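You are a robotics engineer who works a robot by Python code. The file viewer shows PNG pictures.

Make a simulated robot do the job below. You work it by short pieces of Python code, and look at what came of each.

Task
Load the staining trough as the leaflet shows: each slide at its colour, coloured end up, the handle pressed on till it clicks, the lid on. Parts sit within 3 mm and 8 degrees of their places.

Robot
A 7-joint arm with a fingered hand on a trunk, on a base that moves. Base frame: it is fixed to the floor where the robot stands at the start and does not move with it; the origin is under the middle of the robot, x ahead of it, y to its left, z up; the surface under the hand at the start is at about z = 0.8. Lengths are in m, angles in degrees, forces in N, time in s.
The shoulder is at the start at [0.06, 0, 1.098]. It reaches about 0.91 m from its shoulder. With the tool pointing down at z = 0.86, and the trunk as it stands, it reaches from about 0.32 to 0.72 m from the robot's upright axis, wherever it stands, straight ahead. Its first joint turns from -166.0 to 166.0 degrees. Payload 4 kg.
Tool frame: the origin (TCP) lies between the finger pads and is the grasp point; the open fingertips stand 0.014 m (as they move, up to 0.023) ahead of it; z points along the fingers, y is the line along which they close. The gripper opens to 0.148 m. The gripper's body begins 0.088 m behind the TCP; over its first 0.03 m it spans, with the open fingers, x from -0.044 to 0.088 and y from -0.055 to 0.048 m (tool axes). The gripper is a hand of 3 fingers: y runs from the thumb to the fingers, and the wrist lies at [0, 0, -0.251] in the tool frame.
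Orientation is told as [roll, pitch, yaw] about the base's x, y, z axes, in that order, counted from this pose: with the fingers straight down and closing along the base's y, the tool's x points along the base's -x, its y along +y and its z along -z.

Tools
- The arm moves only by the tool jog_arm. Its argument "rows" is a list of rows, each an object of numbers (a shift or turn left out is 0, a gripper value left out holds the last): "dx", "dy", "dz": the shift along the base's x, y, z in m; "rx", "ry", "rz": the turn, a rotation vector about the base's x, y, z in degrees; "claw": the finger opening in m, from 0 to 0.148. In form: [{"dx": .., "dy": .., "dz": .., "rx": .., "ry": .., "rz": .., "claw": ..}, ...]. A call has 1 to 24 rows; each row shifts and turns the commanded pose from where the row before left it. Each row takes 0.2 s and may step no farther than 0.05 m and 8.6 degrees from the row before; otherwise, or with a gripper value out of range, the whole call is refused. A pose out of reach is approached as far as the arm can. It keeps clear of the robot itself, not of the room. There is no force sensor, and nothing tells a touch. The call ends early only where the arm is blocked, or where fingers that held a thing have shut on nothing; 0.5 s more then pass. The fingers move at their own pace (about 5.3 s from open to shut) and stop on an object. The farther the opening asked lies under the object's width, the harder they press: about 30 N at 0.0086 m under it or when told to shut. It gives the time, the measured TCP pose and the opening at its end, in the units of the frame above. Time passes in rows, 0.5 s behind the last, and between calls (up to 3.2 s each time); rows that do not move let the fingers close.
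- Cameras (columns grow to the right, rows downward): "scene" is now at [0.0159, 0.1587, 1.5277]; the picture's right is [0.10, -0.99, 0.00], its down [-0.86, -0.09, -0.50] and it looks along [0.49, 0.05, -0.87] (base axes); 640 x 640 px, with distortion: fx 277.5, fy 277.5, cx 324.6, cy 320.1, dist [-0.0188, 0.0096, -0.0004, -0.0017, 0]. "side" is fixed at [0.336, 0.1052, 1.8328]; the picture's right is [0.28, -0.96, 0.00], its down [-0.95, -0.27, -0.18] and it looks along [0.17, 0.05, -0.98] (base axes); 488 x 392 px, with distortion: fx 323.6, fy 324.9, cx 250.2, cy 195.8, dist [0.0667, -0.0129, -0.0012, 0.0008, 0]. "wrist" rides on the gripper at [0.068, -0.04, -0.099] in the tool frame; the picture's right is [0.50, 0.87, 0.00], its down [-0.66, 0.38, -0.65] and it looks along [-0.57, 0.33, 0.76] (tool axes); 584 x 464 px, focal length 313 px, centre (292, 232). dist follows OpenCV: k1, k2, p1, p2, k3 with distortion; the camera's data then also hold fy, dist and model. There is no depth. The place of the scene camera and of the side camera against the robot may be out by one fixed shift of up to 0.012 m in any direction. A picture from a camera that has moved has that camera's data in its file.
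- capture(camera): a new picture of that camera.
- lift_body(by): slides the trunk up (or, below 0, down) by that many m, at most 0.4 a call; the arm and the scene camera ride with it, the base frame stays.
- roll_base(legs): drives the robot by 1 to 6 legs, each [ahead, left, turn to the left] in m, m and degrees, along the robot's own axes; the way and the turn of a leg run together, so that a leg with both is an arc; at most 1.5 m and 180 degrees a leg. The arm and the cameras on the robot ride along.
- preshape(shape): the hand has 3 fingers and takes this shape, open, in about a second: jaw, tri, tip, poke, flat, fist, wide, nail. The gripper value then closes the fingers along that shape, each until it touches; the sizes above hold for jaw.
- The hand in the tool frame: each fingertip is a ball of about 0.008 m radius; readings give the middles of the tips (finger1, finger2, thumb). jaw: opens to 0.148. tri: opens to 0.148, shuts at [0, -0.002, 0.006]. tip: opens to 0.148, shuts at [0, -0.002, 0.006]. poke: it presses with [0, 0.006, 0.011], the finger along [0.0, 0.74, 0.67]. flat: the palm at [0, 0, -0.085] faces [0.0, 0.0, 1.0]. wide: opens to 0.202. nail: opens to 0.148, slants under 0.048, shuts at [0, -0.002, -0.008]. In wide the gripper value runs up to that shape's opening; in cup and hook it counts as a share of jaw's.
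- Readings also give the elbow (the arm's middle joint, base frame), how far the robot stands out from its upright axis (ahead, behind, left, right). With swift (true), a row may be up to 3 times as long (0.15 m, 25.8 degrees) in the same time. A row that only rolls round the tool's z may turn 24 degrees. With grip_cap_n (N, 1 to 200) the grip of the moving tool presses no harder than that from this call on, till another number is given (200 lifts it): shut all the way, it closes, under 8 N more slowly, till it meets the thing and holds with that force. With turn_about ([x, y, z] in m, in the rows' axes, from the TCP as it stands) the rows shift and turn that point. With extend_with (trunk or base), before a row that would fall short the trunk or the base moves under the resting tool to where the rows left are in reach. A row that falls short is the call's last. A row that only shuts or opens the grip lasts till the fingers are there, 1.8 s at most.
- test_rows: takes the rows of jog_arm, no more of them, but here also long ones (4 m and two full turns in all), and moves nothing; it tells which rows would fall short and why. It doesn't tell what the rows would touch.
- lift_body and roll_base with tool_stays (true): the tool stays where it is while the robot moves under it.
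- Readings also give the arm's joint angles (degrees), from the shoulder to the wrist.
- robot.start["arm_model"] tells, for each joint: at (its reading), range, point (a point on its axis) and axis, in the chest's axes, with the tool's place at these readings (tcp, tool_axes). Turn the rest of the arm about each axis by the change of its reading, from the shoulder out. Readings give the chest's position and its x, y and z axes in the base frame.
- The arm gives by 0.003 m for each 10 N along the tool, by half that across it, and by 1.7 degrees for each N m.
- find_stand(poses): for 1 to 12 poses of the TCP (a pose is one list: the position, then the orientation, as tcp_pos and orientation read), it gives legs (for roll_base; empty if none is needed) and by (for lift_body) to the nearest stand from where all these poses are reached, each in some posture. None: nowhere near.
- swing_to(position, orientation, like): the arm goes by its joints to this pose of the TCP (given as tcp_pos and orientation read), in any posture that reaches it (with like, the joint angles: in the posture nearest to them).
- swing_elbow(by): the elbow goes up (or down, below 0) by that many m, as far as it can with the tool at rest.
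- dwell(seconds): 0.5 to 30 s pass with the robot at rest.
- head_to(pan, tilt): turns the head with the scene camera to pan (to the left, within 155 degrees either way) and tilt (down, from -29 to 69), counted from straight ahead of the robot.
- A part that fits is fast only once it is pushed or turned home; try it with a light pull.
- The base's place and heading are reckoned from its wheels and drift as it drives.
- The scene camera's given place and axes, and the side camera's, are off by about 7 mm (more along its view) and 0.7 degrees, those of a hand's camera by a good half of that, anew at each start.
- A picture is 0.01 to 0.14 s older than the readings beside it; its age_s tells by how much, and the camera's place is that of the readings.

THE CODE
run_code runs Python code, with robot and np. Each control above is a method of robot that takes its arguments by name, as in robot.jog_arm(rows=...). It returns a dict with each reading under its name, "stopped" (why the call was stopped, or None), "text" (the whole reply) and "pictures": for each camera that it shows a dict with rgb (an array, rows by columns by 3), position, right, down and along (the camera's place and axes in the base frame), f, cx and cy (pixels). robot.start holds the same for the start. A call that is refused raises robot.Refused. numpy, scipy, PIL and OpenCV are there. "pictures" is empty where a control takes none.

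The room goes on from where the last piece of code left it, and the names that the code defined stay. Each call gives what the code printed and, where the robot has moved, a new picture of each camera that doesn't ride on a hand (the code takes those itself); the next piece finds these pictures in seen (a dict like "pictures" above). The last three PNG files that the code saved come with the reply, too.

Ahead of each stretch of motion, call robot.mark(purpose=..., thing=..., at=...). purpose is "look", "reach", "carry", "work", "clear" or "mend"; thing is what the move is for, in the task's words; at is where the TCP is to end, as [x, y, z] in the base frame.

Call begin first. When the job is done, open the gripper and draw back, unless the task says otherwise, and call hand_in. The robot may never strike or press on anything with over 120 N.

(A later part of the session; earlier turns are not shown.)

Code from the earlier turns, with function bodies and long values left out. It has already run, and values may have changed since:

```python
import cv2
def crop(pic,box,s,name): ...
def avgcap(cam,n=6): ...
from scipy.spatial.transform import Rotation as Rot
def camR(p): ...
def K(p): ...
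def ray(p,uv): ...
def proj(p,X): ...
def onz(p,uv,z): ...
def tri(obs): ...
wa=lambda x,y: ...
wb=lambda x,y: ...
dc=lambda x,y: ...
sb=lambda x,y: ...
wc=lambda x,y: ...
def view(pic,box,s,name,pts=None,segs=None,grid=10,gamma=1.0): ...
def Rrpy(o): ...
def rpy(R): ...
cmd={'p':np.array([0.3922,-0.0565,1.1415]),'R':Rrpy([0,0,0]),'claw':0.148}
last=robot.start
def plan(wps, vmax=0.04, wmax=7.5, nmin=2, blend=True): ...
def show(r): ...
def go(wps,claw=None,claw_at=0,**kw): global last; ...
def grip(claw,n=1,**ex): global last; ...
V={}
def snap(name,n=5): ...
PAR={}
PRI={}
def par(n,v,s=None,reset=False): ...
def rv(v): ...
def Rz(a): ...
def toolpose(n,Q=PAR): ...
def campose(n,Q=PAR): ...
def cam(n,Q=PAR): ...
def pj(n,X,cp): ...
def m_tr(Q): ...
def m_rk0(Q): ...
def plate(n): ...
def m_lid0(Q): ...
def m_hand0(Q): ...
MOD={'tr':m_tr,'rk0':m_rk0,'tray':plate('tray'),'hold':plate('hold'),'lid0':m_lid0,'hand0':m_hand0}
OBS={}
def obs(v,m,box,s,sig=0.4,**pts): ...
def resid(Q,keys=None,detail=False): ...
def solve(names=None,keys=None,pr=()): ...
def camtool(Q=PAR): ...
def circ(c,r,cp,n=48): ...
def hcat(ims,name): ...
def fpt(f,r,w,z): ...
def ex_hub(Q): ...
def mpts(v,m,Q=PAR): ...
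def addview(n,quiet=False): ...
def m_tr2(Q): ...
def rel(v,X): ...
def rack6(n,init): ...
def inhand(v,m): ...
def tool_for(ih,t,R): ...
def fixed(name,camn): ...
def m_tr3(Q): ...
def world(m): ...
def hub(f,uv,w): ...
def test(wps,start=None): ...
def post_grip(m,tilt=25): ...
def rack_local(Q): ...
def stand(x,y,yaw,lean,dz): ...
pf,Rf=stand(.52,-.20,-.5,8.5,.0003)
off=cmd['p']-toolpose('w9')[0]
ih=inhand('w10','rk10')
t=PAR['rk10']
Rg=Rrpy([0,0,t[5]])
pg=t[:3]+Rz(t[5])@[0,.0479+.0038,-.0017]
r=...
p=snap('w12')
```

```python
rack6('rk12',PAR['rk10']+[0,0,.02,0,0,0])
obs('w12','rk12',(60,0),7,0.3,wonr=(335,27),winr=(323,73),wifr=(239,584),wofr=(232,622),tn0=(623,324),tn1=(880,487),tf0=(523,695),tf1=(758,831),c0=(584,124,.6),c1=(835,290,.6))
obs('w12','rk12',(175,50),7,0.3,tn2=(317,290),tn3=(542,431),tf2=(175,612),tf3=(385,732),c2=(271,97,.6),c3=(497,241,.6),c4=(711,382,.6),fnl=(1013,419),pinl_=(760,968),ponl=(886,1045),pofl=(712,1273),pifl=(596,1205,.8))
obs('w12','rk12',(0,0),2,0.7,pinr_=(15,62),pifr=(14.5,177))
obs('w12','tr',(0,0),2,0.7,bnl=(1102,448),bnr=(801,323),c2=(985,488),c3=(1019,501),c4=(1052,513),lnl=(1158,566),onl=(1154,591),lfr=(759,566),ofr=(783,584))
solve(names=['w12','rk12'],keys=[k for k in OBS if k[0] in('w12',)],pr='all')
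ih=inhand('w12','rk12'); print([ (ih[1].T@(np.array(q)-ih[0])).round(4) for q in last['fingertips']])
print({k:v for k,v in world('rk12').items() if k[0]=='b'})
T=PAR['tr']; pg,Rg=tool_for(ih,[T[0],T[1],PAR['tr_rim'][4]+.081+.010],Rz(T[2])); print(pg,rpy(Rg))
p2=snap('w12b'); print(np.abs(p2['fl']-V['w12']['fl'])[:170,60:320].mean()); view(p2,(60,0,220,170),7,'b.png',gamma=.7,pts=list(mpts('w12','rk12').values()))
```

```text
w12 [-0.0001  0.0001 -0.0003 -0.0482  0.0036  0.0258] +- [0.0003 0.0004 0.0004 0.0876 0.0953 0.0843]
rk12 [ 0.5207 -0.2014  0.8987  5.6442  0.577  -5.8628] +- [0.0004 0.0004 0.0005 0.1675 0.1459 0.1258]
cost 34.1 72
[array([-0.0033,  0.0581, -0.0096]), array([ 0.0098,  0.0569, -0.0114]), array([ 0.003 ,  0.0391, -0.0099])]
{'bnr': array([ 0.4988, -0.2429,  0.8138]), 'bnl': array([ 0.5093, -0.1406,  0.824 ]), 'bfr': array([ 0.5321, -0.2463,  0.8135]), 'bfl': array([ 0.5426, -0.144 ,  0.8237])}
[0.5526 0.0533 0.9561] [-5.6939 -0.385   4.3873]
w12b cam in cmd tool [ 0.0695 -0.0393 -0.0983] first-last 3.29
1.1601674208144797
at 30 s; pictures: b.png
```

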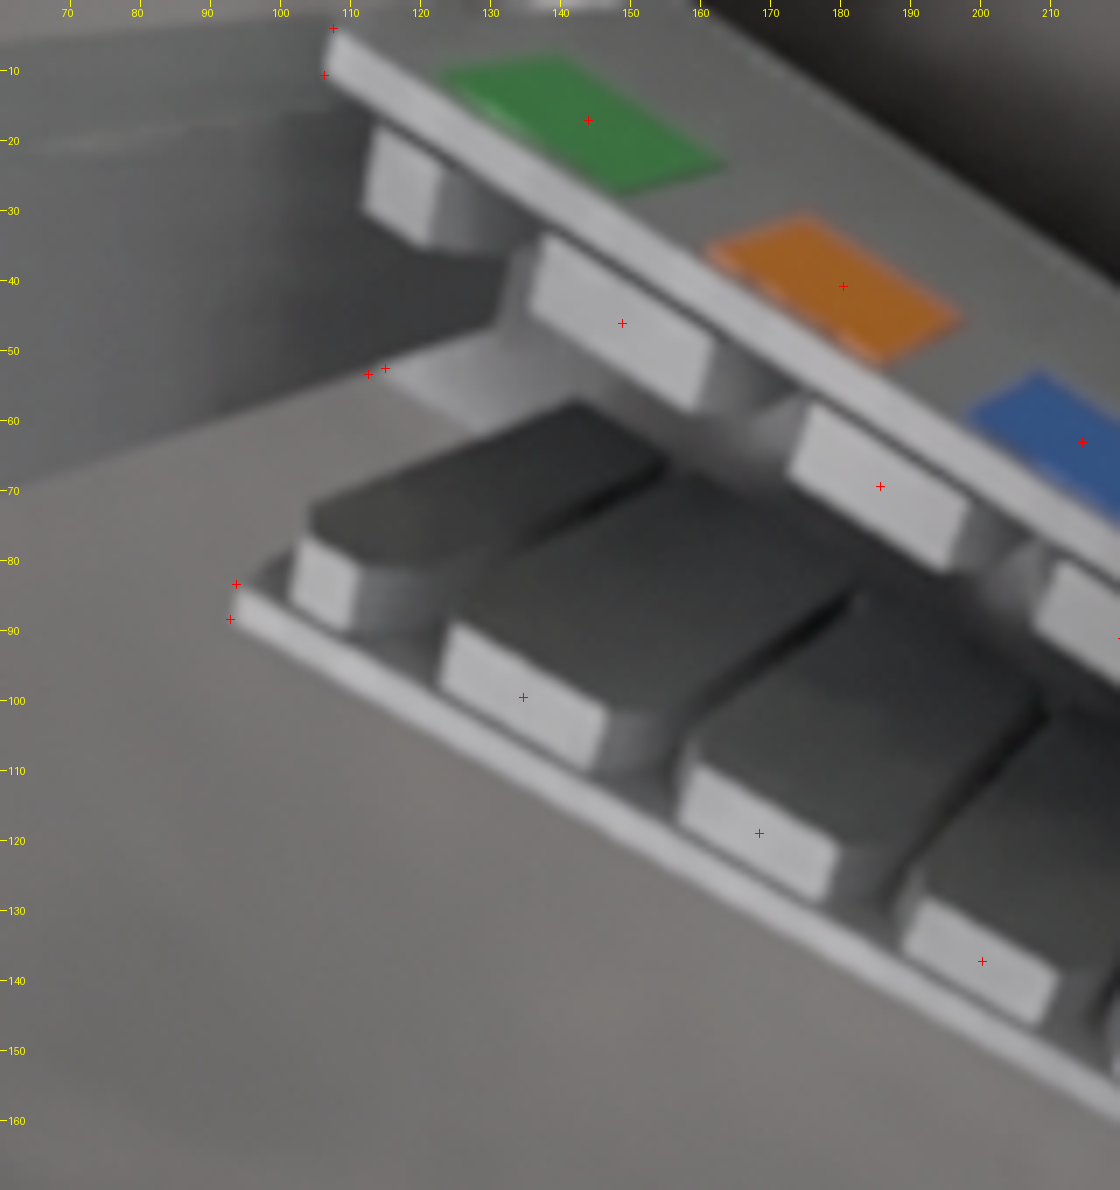

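```python
r=robot.dwell(seconds=1.0); last=r; show(r)
p2=snap('w12b'); addview('w12b')
def gray(p): return cv2.cvtColor(p['fl'].astype(np.float32),cv2.COLOR_RGB2GRAY)
def track(a,b,uv,h=9,s=8,guess=None):
    A=gray(V[a]);B=gray(V[b]); g=uv if guess is None else guess
    T=cv2.getRectSubPix(A,(2*h+1,2*h+1),(float(uv[0]-.5),float(uv[1]-.5))); S=cv2.getRectSubPix(B,(2*(h+s)+1,2*(h+s)+1),(float(g[0]-.5),float(g[1]-.5)))
    m=cv2.matchTemplate(cv2.resize(S,None,fx=5,fy=5,interpolation=cv2.INTER_CUBIC),cv2.resize(T,None,fx=5,fy=5,interpolation=cv2.INTER_CUBIC),cv2.TM_CCOEFF_NORMED)
    j,i=np.unravel_index(m.argmax(),m.shape); return np.array([g[0]+i/5-s,g[1]+j/5-s]),float(m.max())
for k,u in OBS[('w12','rk12')].items():
    q,c=track('w12','w12b',u[:2]); print(k,(q-u[:2]).round(1),round(c,2),end='; ')
```

```text
stopped None t 30.5 tcp [0.5287, -0.1498, 0.8987] [0.1, 0.1, -4.4] cmd [ 0.5292 -0.1488  0.8991] [ 0.    0.   -4.52] open 0.0092 tips [[0.0057, 0.0059, 0.0036], [-0.0062, 0.0058, 0.0049], [-0.0001, -0.0132, 0.0058]] q [4.5, 38.3, -18.0, 96.4, 15.0, 47.7, -114.5] chest [-0.0, -0.0001, 1.0973]
w12b cam in cmd tool [ 0.0693 -0.0394 -0.0981] first-last 2.84
w12b cam-cmd [-1.   0.1 -1.4] read-cmd [-0.5 -1.  -0.4] [ 0.02  0.06 -4.49]
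wonr [-2.8  6. ] 0.98; winr [-2.8  6. ] 0.99; wifr [-0.4  5.6] 0.99; wofr [-0.4  5.6] 0.99; tn0 [-1.4  5. ] 0.99; tn1 [-2.2  3. ] 0.99; tf0 [0.  4.8] 0.99; tf1 [-0.6  3.2] 0.99; c0 [-1.4  5.8] 0.99; c1 [-3.4  3. ] 0.99; tn2 [-1.8  1.8] 0.99; tn3 [-1.4  0.8] 0.99; tf2 [-0.4  2.2] 0.99; tf3 [0.6 1.6] 0.99; c2 [-2.6  2. ] 1.0; c3 [-1.8  1. ] 0.95; c4 [-1.6  0. ] 0.96; fnl [-0.8 -1. ] 0.99; pinl_ [0.4 0. ] 0.99; ponl [ 0.4 -0.4] 0.95; pofl [1.4 0.2] 0.96; pifl [1.2 0. ] 0.97; pinr_ [-1.4  8. ] 0.96; pifr [0.2 8. ] 0.99;
at 31 s; pictures: scene, side
```

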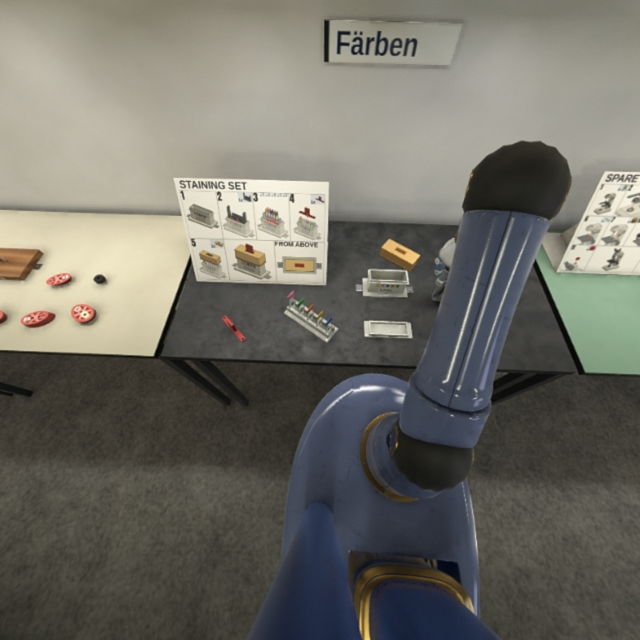

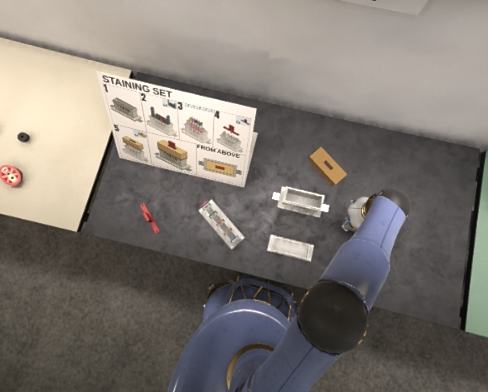

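```python
def retrack(a,b,m,m2=None,thr=.9,s=8,h=9,guess=None):
    o={}
    for k,u in OBS[(a,m)].items():
        q,c=track(a,b,u[:2],s=s,h=h,guess=None if guess is None else guess[k])
        if c>thr: o[k]=(q[0],q[1],u[2])
    OBS[(b,m2 or m)]=o; return o
def refit_rack(a,ma,b,mb,s=14):
    rack6(mb,PAR[ma]); ih=inhand(a,ma); pt,Rt=toolpose(b); PAR[mb][:3]=pt+Rt@ih[0]; e=Rot.from_matrix(Rt@ih[1]).as_euler('xyz',degrees=True); PAR[mb][3:]=e
    retrack(a,b,ma,mb,s=s); solve(names=[mb],keys=[(b,mb)],pr='all')
refit_rack('w12','rk12','w12b','rk12b')
for n in 'cd':
    r=robot.dwell(seconds=0.7); last=r; print(r['fingertips'])
    snap('w12'+n); addview('w12'+n); refit_rack('w12','rk12','w12'+n,'rk12'+n)
view(V['w12d'],(175,50,335,250),7,'c.png',gamma=.7)
ih=inhand('w12d','rk12d'); print([ (ih[1].T@(np.array(q)-ih[0])).round(4) for q in last['fingertips']])
```

```text
rk12b [ 0.5221 -0.2013  0.899   5.2984  0.4687 -4.3629] +- [0.0001 0.0001 0.0002 0.1437 0.1136 0.0937]
cost 41.7 48
[[0.0057, 0.0059, 0.0036], [-0.0062, 0.0058, 0.0049], [-0.0001, -0.0132, 0.0058]]
w12c cam in cmd tool [ 0.0693 -0.0394 -0.0982] first-last 7.02
w12c cam-cmd [-1.   0.  -1.3] read-cmd [-0.5 -1.  -0.4] [ 0.01  0.06 -4.49]
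rk12c [ 0.5221 -0.2013  0.899   5.3016  0.469  -4.3626] +- [0.0001 0.0001 0.0002 0.1431 0.1135 0.0933]
cost 40.2 48
[[0.0057, 0.0059, 0.0036], [-0.0062, 0.0058, 0.0049], [-0.0001, -0.0132, 0.0058]]
w12d cam in cmd tool [ 0.0693 -0.0394 -0.0981] first-last 10.18
w12d cam-cmd [-1.   0.1 -1.4] read-cmd [-0.5 -1.  -0.4] [ 0.02  0.06 -4.49]
rk12d [ 0.5221 -0.2013  0.899   5.3208  0.4507 -4.3534] +- [0.0001 0.0001 0.0002 0.1426 0.1142 0.0931]
cost 39.2 48
[array([-0.003 ,  0.058 , -0.0094]), array([ 0.009 ,  0.0577, -0.0106]), array([ 0.0028,  0.0387, -0.0097])]
at 32 s; pictures: scene, side, c.png
```

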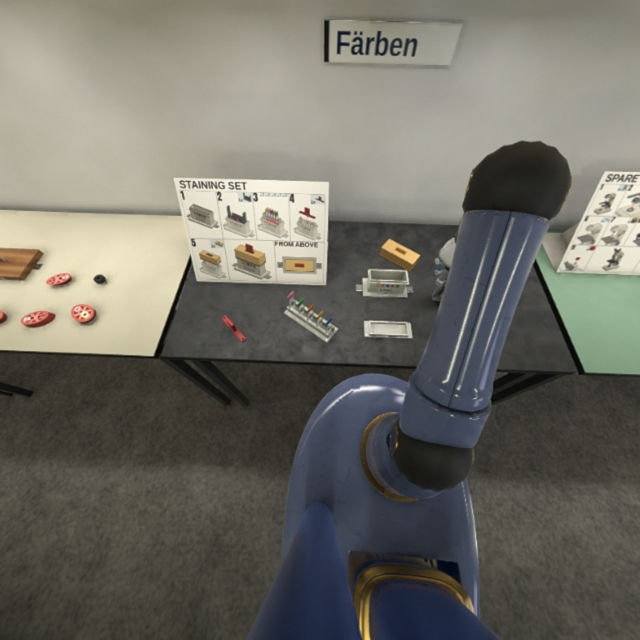

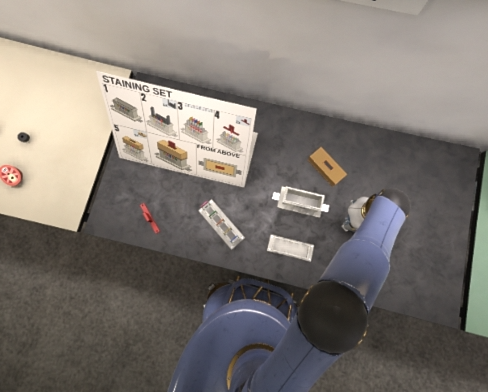

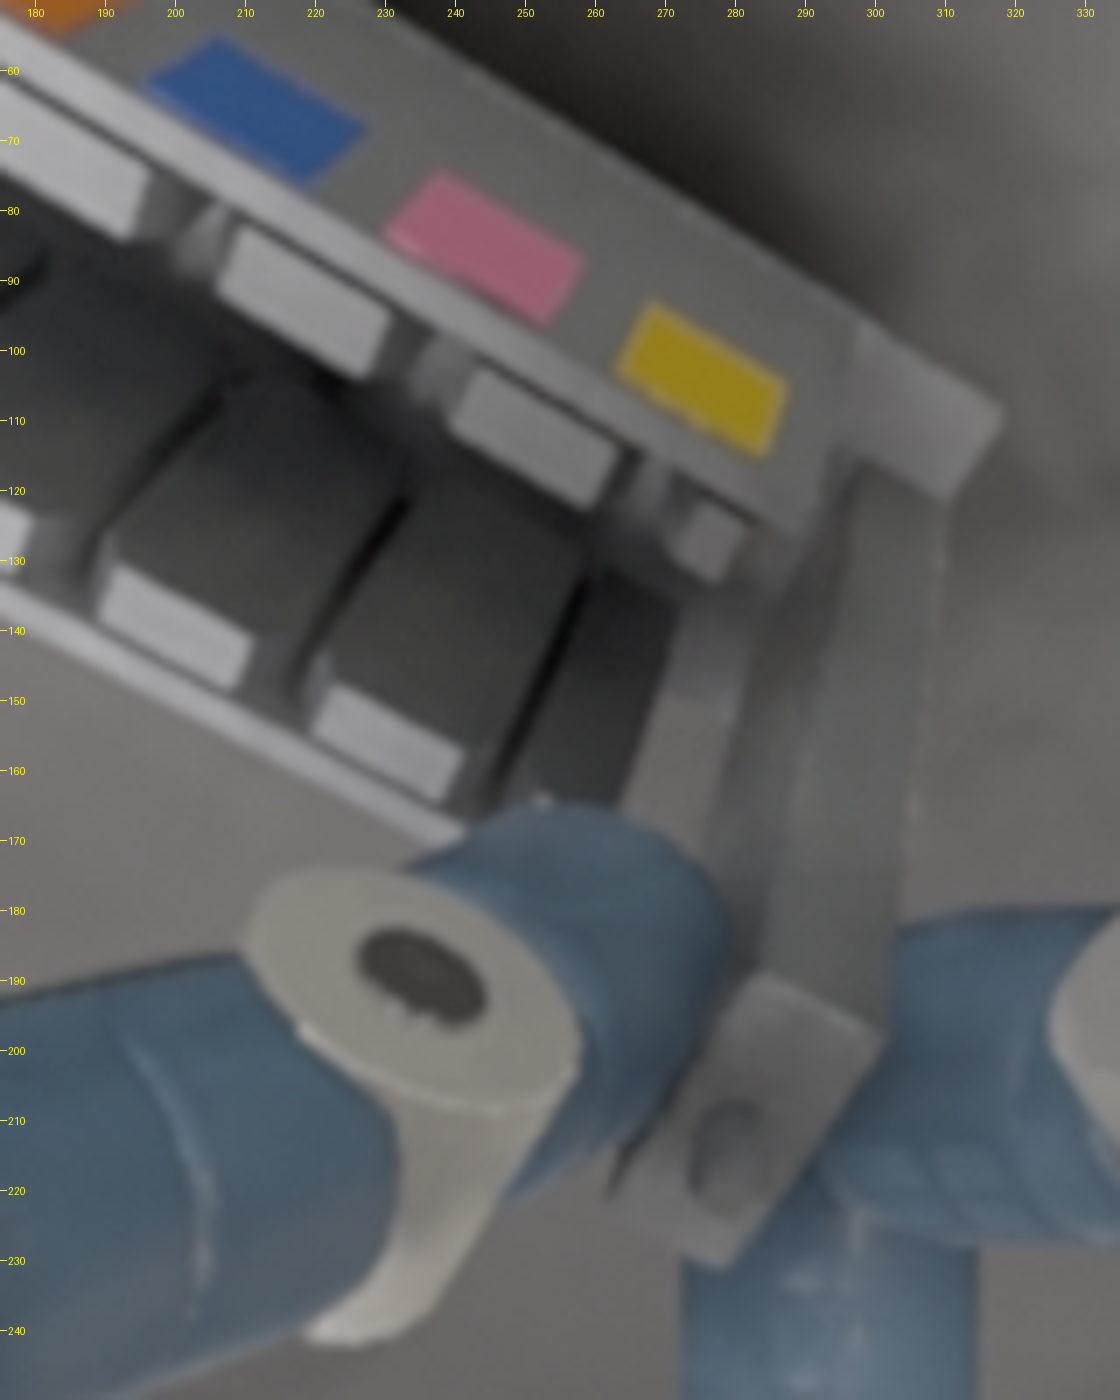

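```python
T=PAR['tr']; pg,Rg=tool_for(ih,[T[0],T[1],PAR['tr_rim'][4]+.081+.008],Rz(T[2])); off=cmd['p']-toolpose('w12d')[0]; print(pg,rpy(Rg),off)
robot.mark(purpose='carry',thing='rack',at=[float(pg[0]),float(pg[1]),0.885])
r=go([([.532,-.145,.95],[-4,0,-2]),([.540,-.105,.972],Rg),([.551,.02,.972],Rg),(pg+off,Rg)],vmax=.028)
p=snap('w13'); addview('w13'); refit_rack('w12d','rk12d','w13','rk13')
view(p,(0,0,584,464),2,'a.png',grid=50,gamma=.75)
view(p,(40,0,220,170),6,'b.png',gamma=.8,pts=list(mpts('w13','tr').values())); view(p,(200,30,370,200),7,'c.png',gamma=.8,pts=list(mpts('w13','tr').values()))
```

```text
[0.5527 0.053  0.9543] [-5.3045 -0.4013  2.8476] [0.0004 0.0002 0.0005]
stopped None t 34.6 tcp [0.552, 0.0506, 0.9533] [-5.2, -0.3, 2.7] cmd [0.5531 0.0532 0.9548] [-5.3  -0.4   2.85] open 0.0091 tips [[0.0057, 0.0059, 0.0036], [-0.0062, 0.0058, 0.0049], [-0.0001, -0.0132, 0.0058]] q [-22.8, 34.0, -19.7, 93.1, 7.0, 54.8, -90.6] chest [-0.0006, -0.0006, 1.0984]
w13 cam in cmd tool [ 0.0683 -0.0421 -0.0977] first-last 3.79
w13 cam-cmd [-0.1 -2.6 -1.5] read-cmd [-1.1 -2.6 -1.5] [-5.21 -0.3   2.75]
rk13 [ 0.5528 -0.0007  0.9585  0.331  -0.2006  2.7773] +- [0.0001 0.0001 0.0002 0.151  0.136  0.0952]
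cost 52.1 36
at 35 s; pictures: scene, side, a.png, b.png, c.png
```

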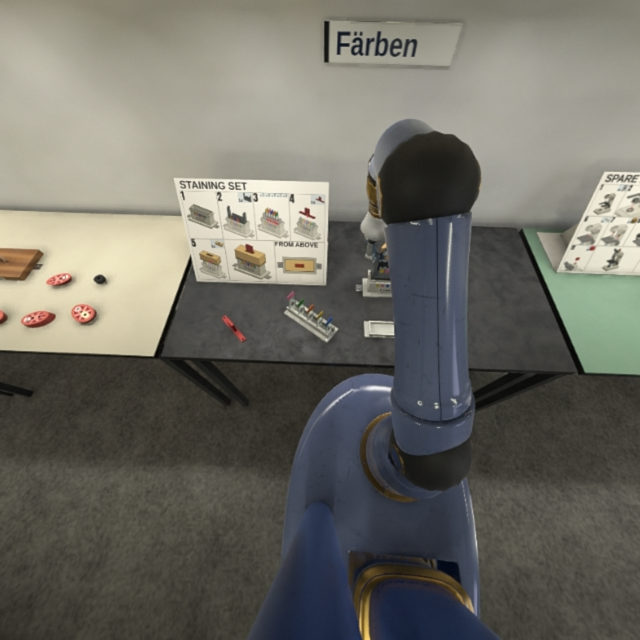

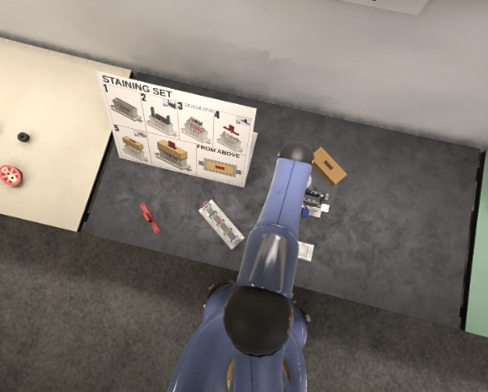

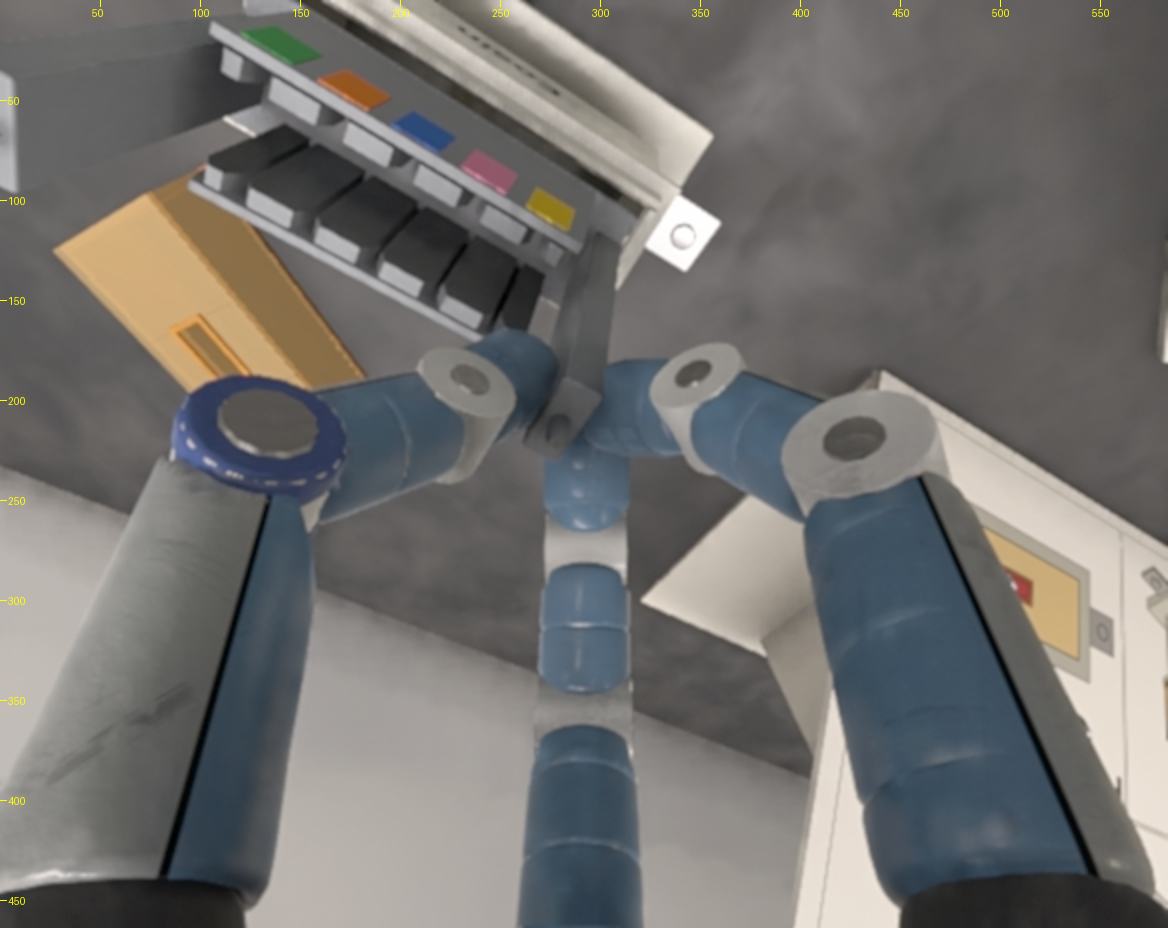

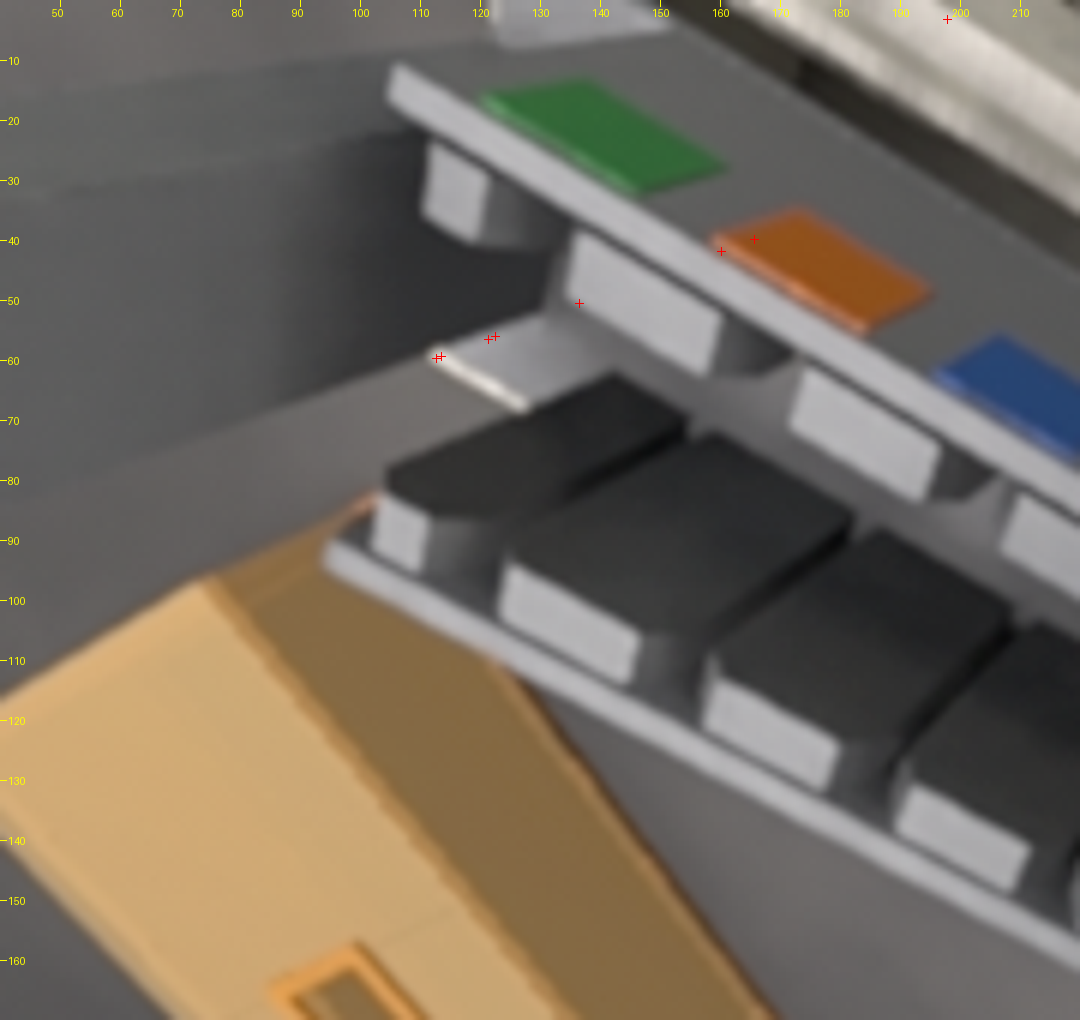

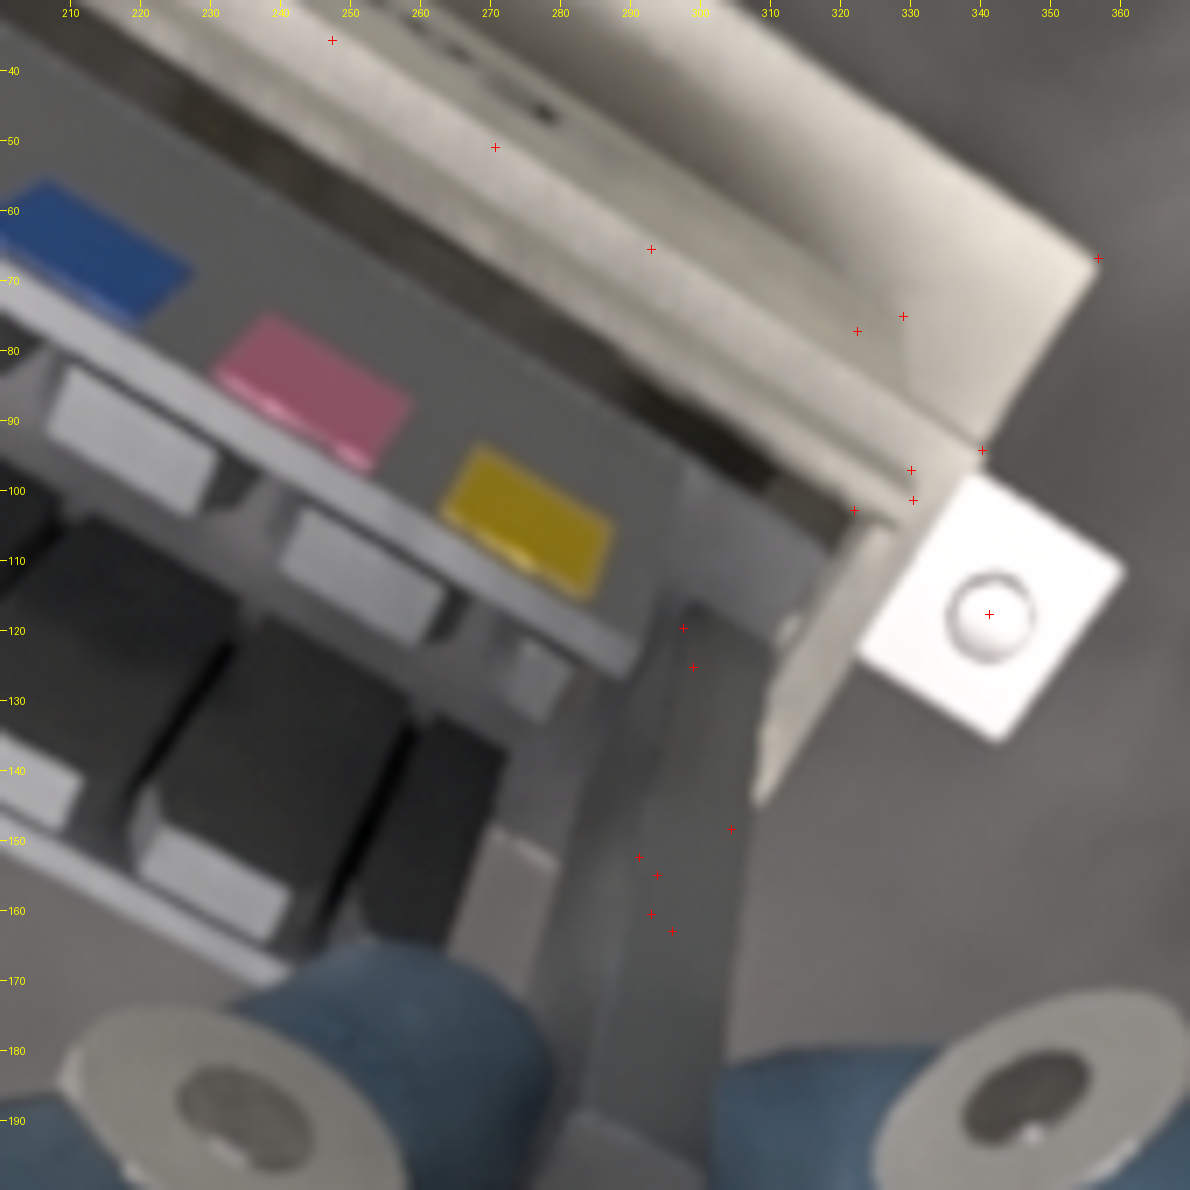

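```python
LIN={}
def lin(v,m,a,b,box,s,pts,sig=.3): LIN.setdefault((v,m),[]).append((a,b,np.array(pts,float)/s+box,sig))
_resid=resid
def resid(Q,keys=None,detail=False):
    out=[_resid(Q,keys,detail)] if (keys is None or any(k in OBS for k in keys)) else []
    for (v,m),L in LIN.items():
        if keys is not None and (v,m) not in keys: continue
        cp=campose(v,Q); d,t,R=MOD[m](Q)
        for a,b,u,sig in L:
            q=pj(v,np.array([d[a],d[b]])@R.T+t,cp); n=np.array([q[0,1]-q[1,1],q[1,0]-q[0,0]]); n/=np.linalg.norm(n); e=(u-q[0])@n; out.append(e/sig)
            if detail: print(v,m,a,b,e.mean().round(2),e.std().round(2))
    return np.concatenate(out)
def vk(*vs): return [k for k in set(OBS)|set(LIN) if k[0] in vs]
obs('w13','tr',(200,30),7,0.35,bnl=(1103,264),sl=(990,617),lnl=(986,452,.6),inl=(855,511,.6))
lin('w13','tr','ofr','ofl',(40,0),6,[(432,363),(522,414)]); lin('w13','tr','ofr','ofl',(200,30),7,[(500,838),(552,868)],.5)
lin('w13','tr','lnr','lnl',(200,30),7,[(325,15),(500,131),(800,329)],.5)
lin('w13','tr','bnr','bnl',(200,30),7,[(745,10),(920,134)],.5)
obs('w13','lid0',(0,0),2,0.6,fr=(53,251),nr=(151,192))
obs('w13','rk13',(40,0),6,0.3,wonr=(396,61),winr=(385,100),wifr=(328,539),wofr=(323,570),tn0=(643,302),tn1=(865,434),tf0=(569,622),tf1=(770,733))
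obs('w13','rk13',(200,30),7,0.3,tn2=(132,441),tn3=(361,577),tf3=(213,881),wonl=(640,655,.5),winl=(623,681,.5))
lin('w13','rk13','bnr','bnl',(200,30),7,[(30,42),(300,213),(600,402)],.4); lin('w13','rk13','bnr','bnl',(40,0),6,[(720,42),(900,159)],.4)
lin('w13','rk13','ffr','ffl',(40,0),6,[(445,348),(528,403)],.4)
solve(names=['w13','rk13'],keys=vk('w13'),pr='all'); _=resid(PAR,vk('w13'),True)
def intr(X): T=PAR['tr']; return Rz(-T[2])@(np.array(X)-[T[0],T[1],0])
print({k:intr(v) for k,v in world('rk13').items() if k[0]=='b'}, intr(PAR['rk13'][:3]), PAR['tr_rim'])
print(toolpose('w13')[0]-cmd['p'])
```

```text
w13 [ 0.0002 -0.0002 -0.0016  0.0299  0.0018 -0.0892] +- [0.0002 0.0003 0.0004 0.0856 0.082  0.0644]
rk13 [ 0.553  -0.001   0.957   0.4796  0.1142  2.7781] +- [0.0002 0.0003 0.0004 0.1775 0.1268 0.1129]
cost 80.5 74
w13 rk13 rms 1.5 mean [-0.35 -0.46] worst c1 [-6.92 -5.37]
w13 tr rms 0.33 mean [0.07 0.1 ] worst inl [0.28 0.52]
w13 lid0 rms 1.26 mean [-0.81  0.29] worst nr [-2.24  0.91]
w13 tr ofr ofl 0.43 0.04
w13 tr ofr ofl 0.22 0.05
w13 tr lnr lnl -0.62 0.16
w13 tr bnr bnl -0.22 0.16
w13 rk13 bnr bnl 0.08 0.1
w13 rk13 bnr bnl -0.38 0.19
w13 rk13 ffr ffl -0.95 0.56
{'bnr': array([-0.0169, -0.0524,  0.8763]), 'bnl': array([-0.0166,  0.0509,  0.8771]), 'bfr': array([ 0.0166, -0.0526,  0.8762]), 'bfl': array([0.0169, 0.0508, 0.8771])} [ 0.0002 -0.0015  0.957 ] [0.0211 0.0564 0.0176 0.053  0.8705]
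[-0.0001 -0.0015 -0.0024]
at 35 s; pictures: none, as the robot has not moved
```

```python
for k in ['c0','c1','c2','c3','c4']: OBS[('w13','rk13')].pop(k,None)
solve(names=['w13','rk13'],keys=vk('w13'),pr='all')
ih=inhand('w13','rk13'); pt,Rt=toolpose('w13'); off=cmd['p']-pt; Roff=cmd['R']@Rt.T
def goal(z): 
    a,b=tool_for(ih,[T[0],T[1],z+.0805],Rz(T[2])); return a+off,Roff@b
print(goal(.874),cmd['p'])
robot.mark(purpose='carry',thing='rack',at=list(map(float,goal(.808)[0])))
r=go([goal(.874)+(.003,),goal(.858)+(.005,)])
p=snap('w14'); addview('w14'); refit_rack('w13','rk13','w14','rk14',s=8)
view(p,(40,0,400,250),3.5,'a.png',gamma=.8,pts=list(mpts('w14','tr').values()))
i2=inhand('w14','rk14'); print(i2[0]-ih[0],Rot.from_matrix(i2[1]@ih[1].T).as_rotvec(degrees=True))
```

```text
w13 [ 0.0002 -0.0002 -0.0016  0.0299  0.0018 -0.0892] +- [0.0002 0.0003 0.0004 0.0856 0.082  0.0644]
rk13 [ 0.553  -0.0009  0.957   0.4361  0.1434  2.7852] +- [0.0002 0.0003 0.0004 0.1774 0.1265 0.1136]
cost 38.0 68
(array([0.5527, 0.0546, 0.9519]), array([[-0.9986, -0.0517,  0.0147],
       [-0.0529,  0.9936, -0.0994],
       [-0.0095, -0.1   , -0.9949]])) [0.5531 0.0532 0.9548]
stopped None t 36.1 tcp [0.5531, 0.0533, 0.9342] [-5.8, -0.8, 2.9] cmd [0.5527 0.0546 0.9359] [-5.74 -0.55  3.03] open 0.0091 tips [[0.0057, 0.0059, 0.0036], [-0.0062, 0.0058, 0.0049], [-0.0001, -0.0132, 0.0058]] q [-23.3, 35.3, -19.4, 94.5, 6.7, 51.7, -89.9] chest [-0.0006, -0.0004, 1.0984]
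w14 cam in cmd tool [ 0.0689 -0.0403 -0.0984] first-last 1.3
w14 cam-cmd [-0.1 -1.1 -0.7] read-cmd [ 0.4 -1.3 -1.7] [-5.78 -0.67  2.96]
rk14 [ 0.5528  0.0013  0.9403 -0.06   -0.6336  3.2352] +- [0.0001 0.0001 0.0002 0.1469 0.1357 0.092 ]
cost 9.0 32
[ 0.0002 -0.0001  0.0001] [-0.1053 -0.4154 -0.1167]
at 36 s; pictures: scene, side, a.png
```

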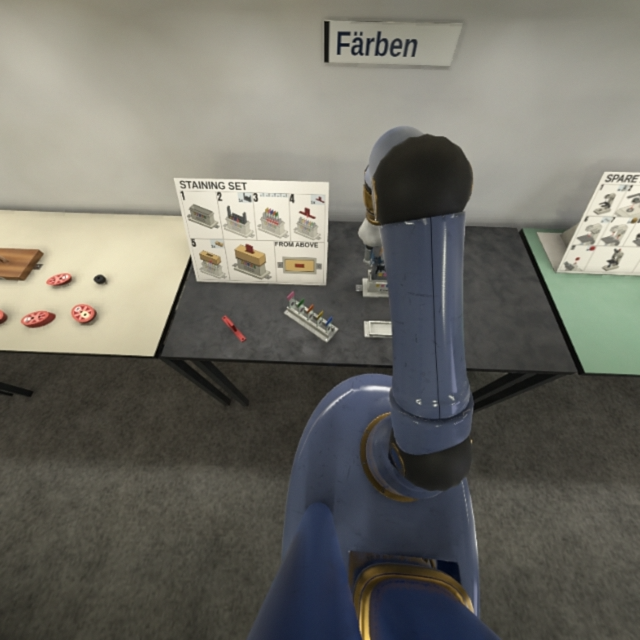

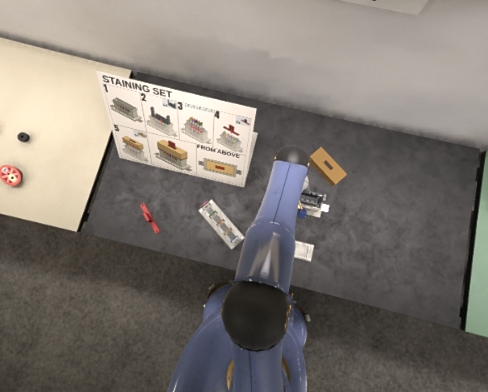

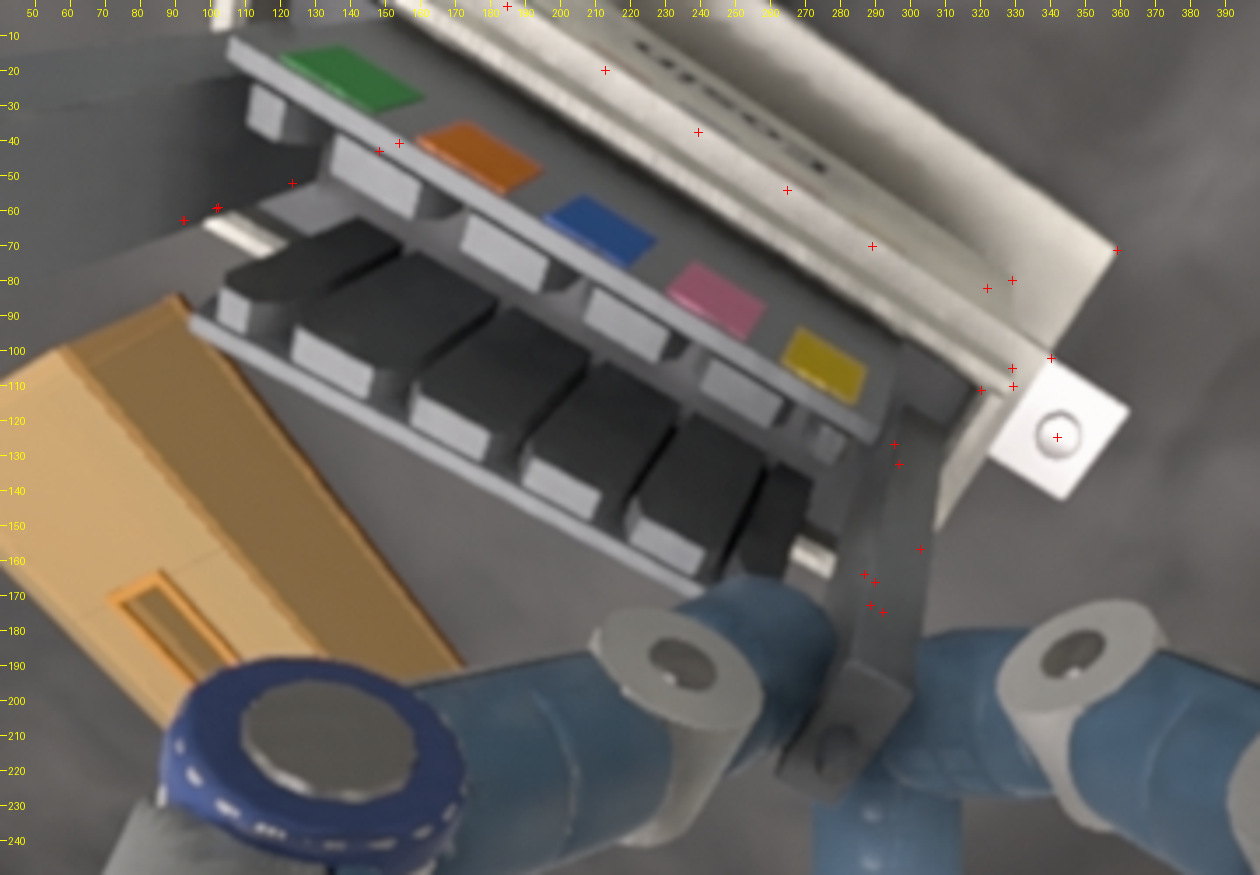

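```python
g=goal(.8078); g=(g[0]+[.0003,-.0004,0],rv([0,.3,0])@g[1])
r=go([(g[0]+[0,0,.008],g[1],.012),g+(.004,)])
p=snap('w15'); addview('w15'); refit_rack('w14','rk14','w15','rk15',s=14)
view(p,(40,0,400,250),3.5,'a.png',gamma=.8,pts=list(mpts('w15','tr').values()))
i2=inhand('w15','rk15'); print(i2[0]-ih[0],Rot.from_matrix(i2[1]@ih[1].T).as_rotvec(degrees=True))
```

```text
stopped None t 37.8 tcp [0.5537, 0.0534, 0.8855] [-5.7, -0.1, 3.0] cmd [0.553  0.0542 0.8857] [-5.72 -0.25  3.03] open 0.0091 tips [[0.0057, 0.0059, 0.0036], [-0.0062, 0.0058, 0.0049], [-0.0001, -0.0132, 0.0058]] q [-21.8, 40.5, -17.6, 95.3, 7.7, 46.2, -90.2] chest [-0.0006, -0.0005, 1.0984]
w15 cam in cmd tool [ 0.0689 -0.0406 -0.0991] first-last 0.97
w15 cam-cmd [-0.7 -1.2 -0.3] read-cmd [ 0.7 -0.8 -0.2] [-5.74 -0.15  3.03]
rk15 [ 0.5533  0.0009  0.8904 -0.0938  0.1091  3.1231] +- [0.0001 0.0001 0.0002 0.1932 0.1548 0.1491]
cost 3.2 14
[ 0.0001 -0.0001  0.0003] [-0.0302 -0.1736  0.0468]
at 38 s; pictures: scene, side, a.png
```

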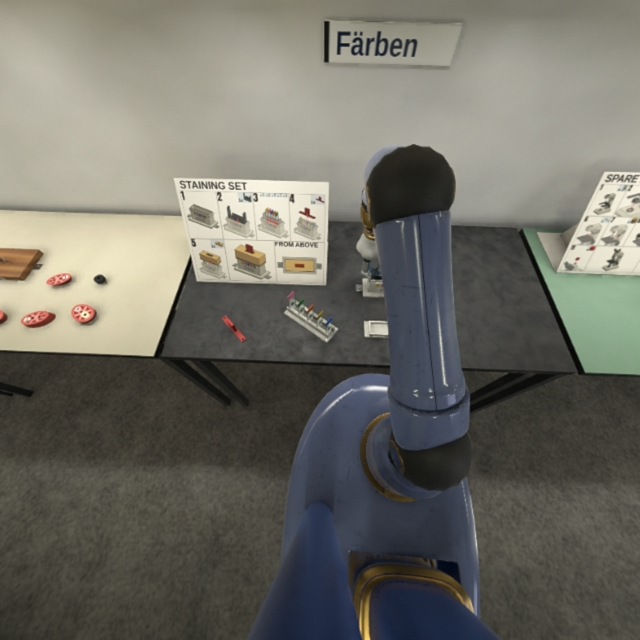

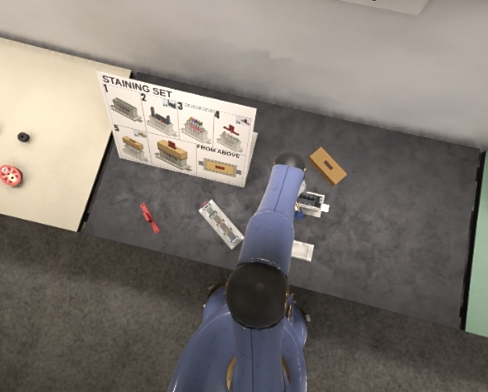

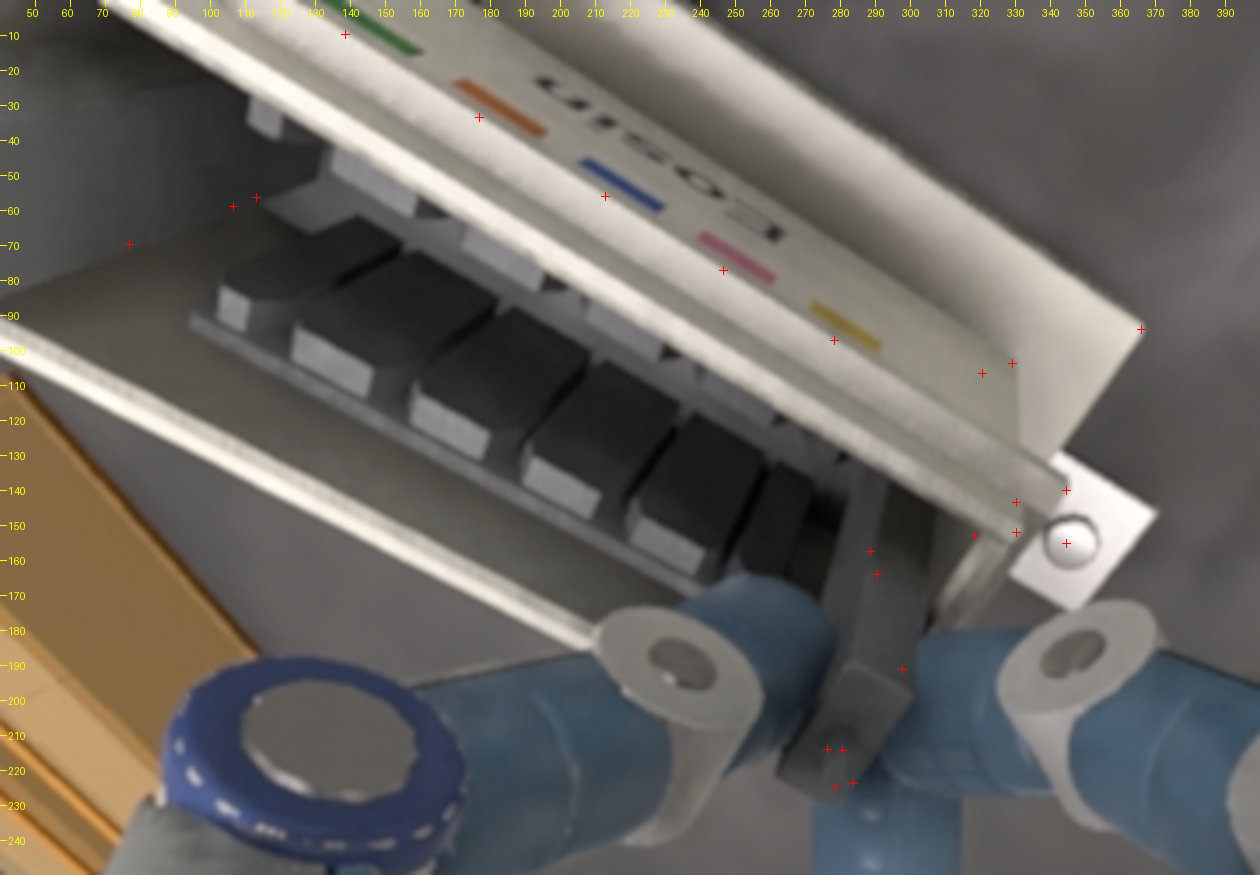

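```python
par('sl_d',[.013,.018,.076],[.0005,.004,.001])
def slide_local(Q):
    w,L,H=Q['sl_d']; return dict(tn=[-w,0,0],tf=[w,0,0],t=[0,0,0],cn=[-w,-.0007,-L],cf=[w,-.0007,-L],bn=[-w,0,-H],bf=[w,0,-H],c=[0,0,-L/2])
def slide6(n,init,sig=None):
    par(n,init,sig,reset=True)
    def f(Q): t=Q[n]; return slide_local(Q),t[:3],Rz(t[5])@rv([t[3],t[4],0])
    MOD[n]=f
H=PAR['hold']; COL=['blue','yellow','orange','green','pink']
for i,c in enumerate(COL):
    q=np.array([H[0],H[1],.88])+Rz(H[2])@[0,(i-2)*.033,0]; slide6(c,list(q)+[0,0,H[2]],[.01,.01,.01,2,.7,1.0])
B=(390,90)
obs('w0','blue',B,7,.5,tf=(388,428),tn=(544,359),cf=(347,375),cn=(500,311))
obs('w0','yellow',B,7,.5,tf=(416,560),tn=(572,496),cf=(381,517),cn=(528,455))
obs('w0','orange',B,7,.5,tf=(446,694),tn=(596,641),cf=(413,650),cn=(555,596))
obs('w0','green',B,7,.5,tf=(479,820),tn=(618,768),cf=(445,776),cn=(577,725))
obs('w0','pink',B,7,.5,tf=(503,951),tn=(640,902),cf=(468,895),cn=(597,848))
for c,u in zip(COL,[(623,625),(584,578),(540,522),(495,473),(446,413)]): obs('D0',c,(130,135),6,.5,c=u)
for c,u in zip(COL,[(714,545),(660,509),(601,472),(545,436),(484,393)]): obs('S0',c,(210,230),6,.5,c=u)
for c,u in zip(COL,[(637,311),(640,579),(651,837),(661,1058),(661,1270)]): obs('w6',c,(434,90),5,.8,cf=u)
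solve(names=COL+['sl_d'],keys=[k for k in OBS if k[1] in COL],pr='all')
def inh(X): return Rz(-H[2])@(np.array(X)-[H[0],H[1],0])
for c in COL: print(c,inh(PAR[c][:3]))
def slide_grip(c,depth=.0005):
    t=PAR[c]; return t[:3]+Rz(H[2])@[0,.0026,-depth],Rrpy([0,0,H[2]])
pg,Rg=slide_grip('yellow')
robot.mark(purpose='clear',thing='rack',at=[.553,.056,.915])
r=grip(.022)
```

```text
blue [  0.3759   0.1676   0.8825   0.0481  -0.0585 -32.1969] +- [0.0003 0.0006 0.0008 1.5007 0.6346 0.8206]
yellow [  0.392    0.1937   0.8821   2.4759   0.0024 -32.3075] +- [0.0004 0.0008 0.0009 1.8125 0.6367 0.8736]
orange [  0.41     0.2224   0.8824   2.9831   0.1694 -32.5566] +- [0.0004 0.0008 0.0008 1.9841 0.6416 0.8967]
green [  0.4277   0.2511   0.8827   3.0025  -0.1048 -32.3252] +- [0.0004 0.0009 0.0009 2.1069 0.6399 0.9188]
pink [  0.4485   0.2833   0.8823   0.0899  -0.0032 -32.2965] +- [0.0004 0.0009 0.0009 1.7421 0.6306 0.91  ]
sl_d [0.0134 0.0188 0.076 ] +- [0.0001 0.0005 0.001 ]
cost 30.2 103
blue [-0.0005 -0.0658  0.8825]
yellow [-0.0008 -0.0352  0.8821]
orange [-0.0009 -0.0013  0.8824]
green [-0.0013  0.0325  0.8827]
pink [-0.0009  0.0708  0.8823]
stopped None t 39.0 tcp [0.5539, 0.0534, 0.8853] [-5.8, -0.1, 3.1] cmd [0.553  0.0542 0.8857] [-5.72 -0.25  3.03] open 0.023 tips [[0.0146, 0.0088, 0.0051], [-0.015, 0.0089, 0.0062], [0.0002, -0.0187, 0.0057]] q [-21.8, 40.5, -17.6, 95.3, 7.6, 46.1, -90.2] chest [-0.0006, -0.0005, 1.0984]
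at 39 s; pictures: scene, side
```

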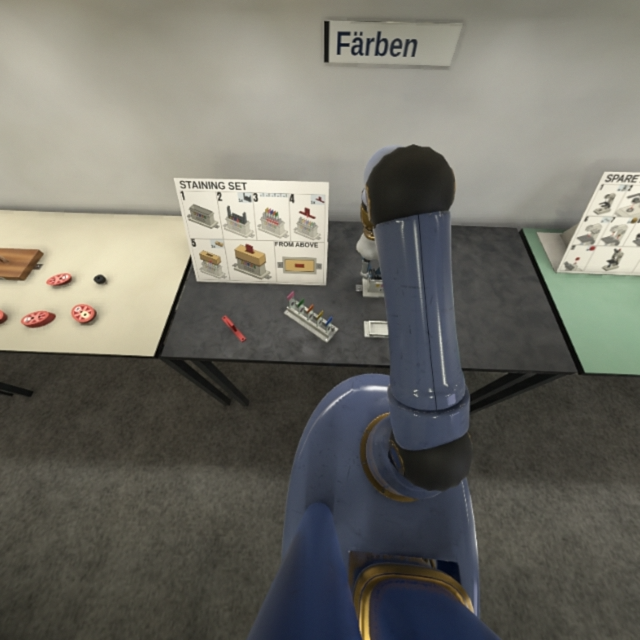

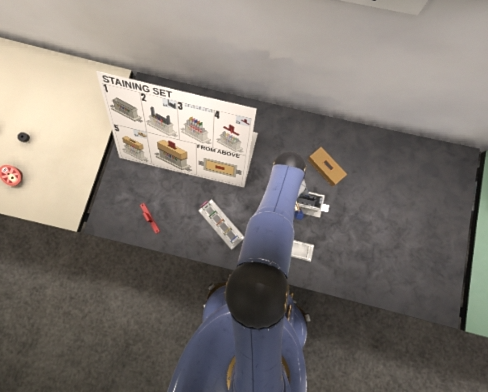

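```python
p=snap('w16'); addview('w16'); view(p,(0,0,400,250),3.5,'c.png',gamma=.7)
S=cam('S0');D=cam('D0'); print('leaflet',onz(S,(326,286),.8),onz(S,(196,281),.8),tri([(S,(329,182)),(D,(256,109))]),tri([(S,(174,178)),(D,(97,71))]))
robot.mark(purpose='reach',thing='yellow slide',at=list(map(float,pg)))
r=go([(cmd['p']+[0,0,.03],None,.02),([.52,.075,.935],[-3,0,-4]),([.42,.17,.93],[0,0,-28]),(pg+[0,0,.026],Rg)],claw=.018,claw_at=3)
p=snap('w17'); addview('w17'); view(p,(0,0,584,464),2,'a.png',grid=50,gamma=.8,pts=[u for c in COL for u in mpts('w17',c).values()])
view(p,(200,30,420,230),6,'b.png',gamma=.8)
```

```text
w16 cam in cmd tool [ 0.0688 -0.0405 -0.0989] first-last 1.94
w16 cam-cmd [-0.6 -1.2 -0.5] read-cmd [ 0.9 -0.8 -0.4] [-5.79 -0.16  3.08]
leaflet [0.5471 0.1887 0.8   ] [0.5268 0.6139 0.8   ] (array([0.6956, 0.1964, 1.0652]), array([-0.1776, -0.0281,  0.1617,  0.0536])) (array([0.6756, 0.6163, 1.0629]), array([ 0.0072,  0.0002, -0.0069, -0.0002]))
stopped None t 41.3 tcp [0.3934, 0.1942, 0.9078] [-0.1, -0.1, -32.1] cmd [0.3933 0.1959 0.9076] [  0.     0.   -32.31] open 0.0191 tips [[0.0153, 0.0092, 0.0053], [-0.015, 0.0089, 0.0062], [0.0, -0.0176, 0.0057]] q [-49.2, 23.7, -21.8, 120.9, 13.8, 37.8, -39.9] chest [-0.0006, -0.0004, 1.0986]
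w17 cam in cmd tool [ 0.068  -0.0433 -0.099 ] first-last 6.48
w17 cam-cmd [-1.7 -3.4 -0.3] read-cmd [ 0.1 -1.7  0.2] [ -0.08  -0.07 -32.16]
at 41 s; pictures: scene, side, c.png, a.png, b.png
```

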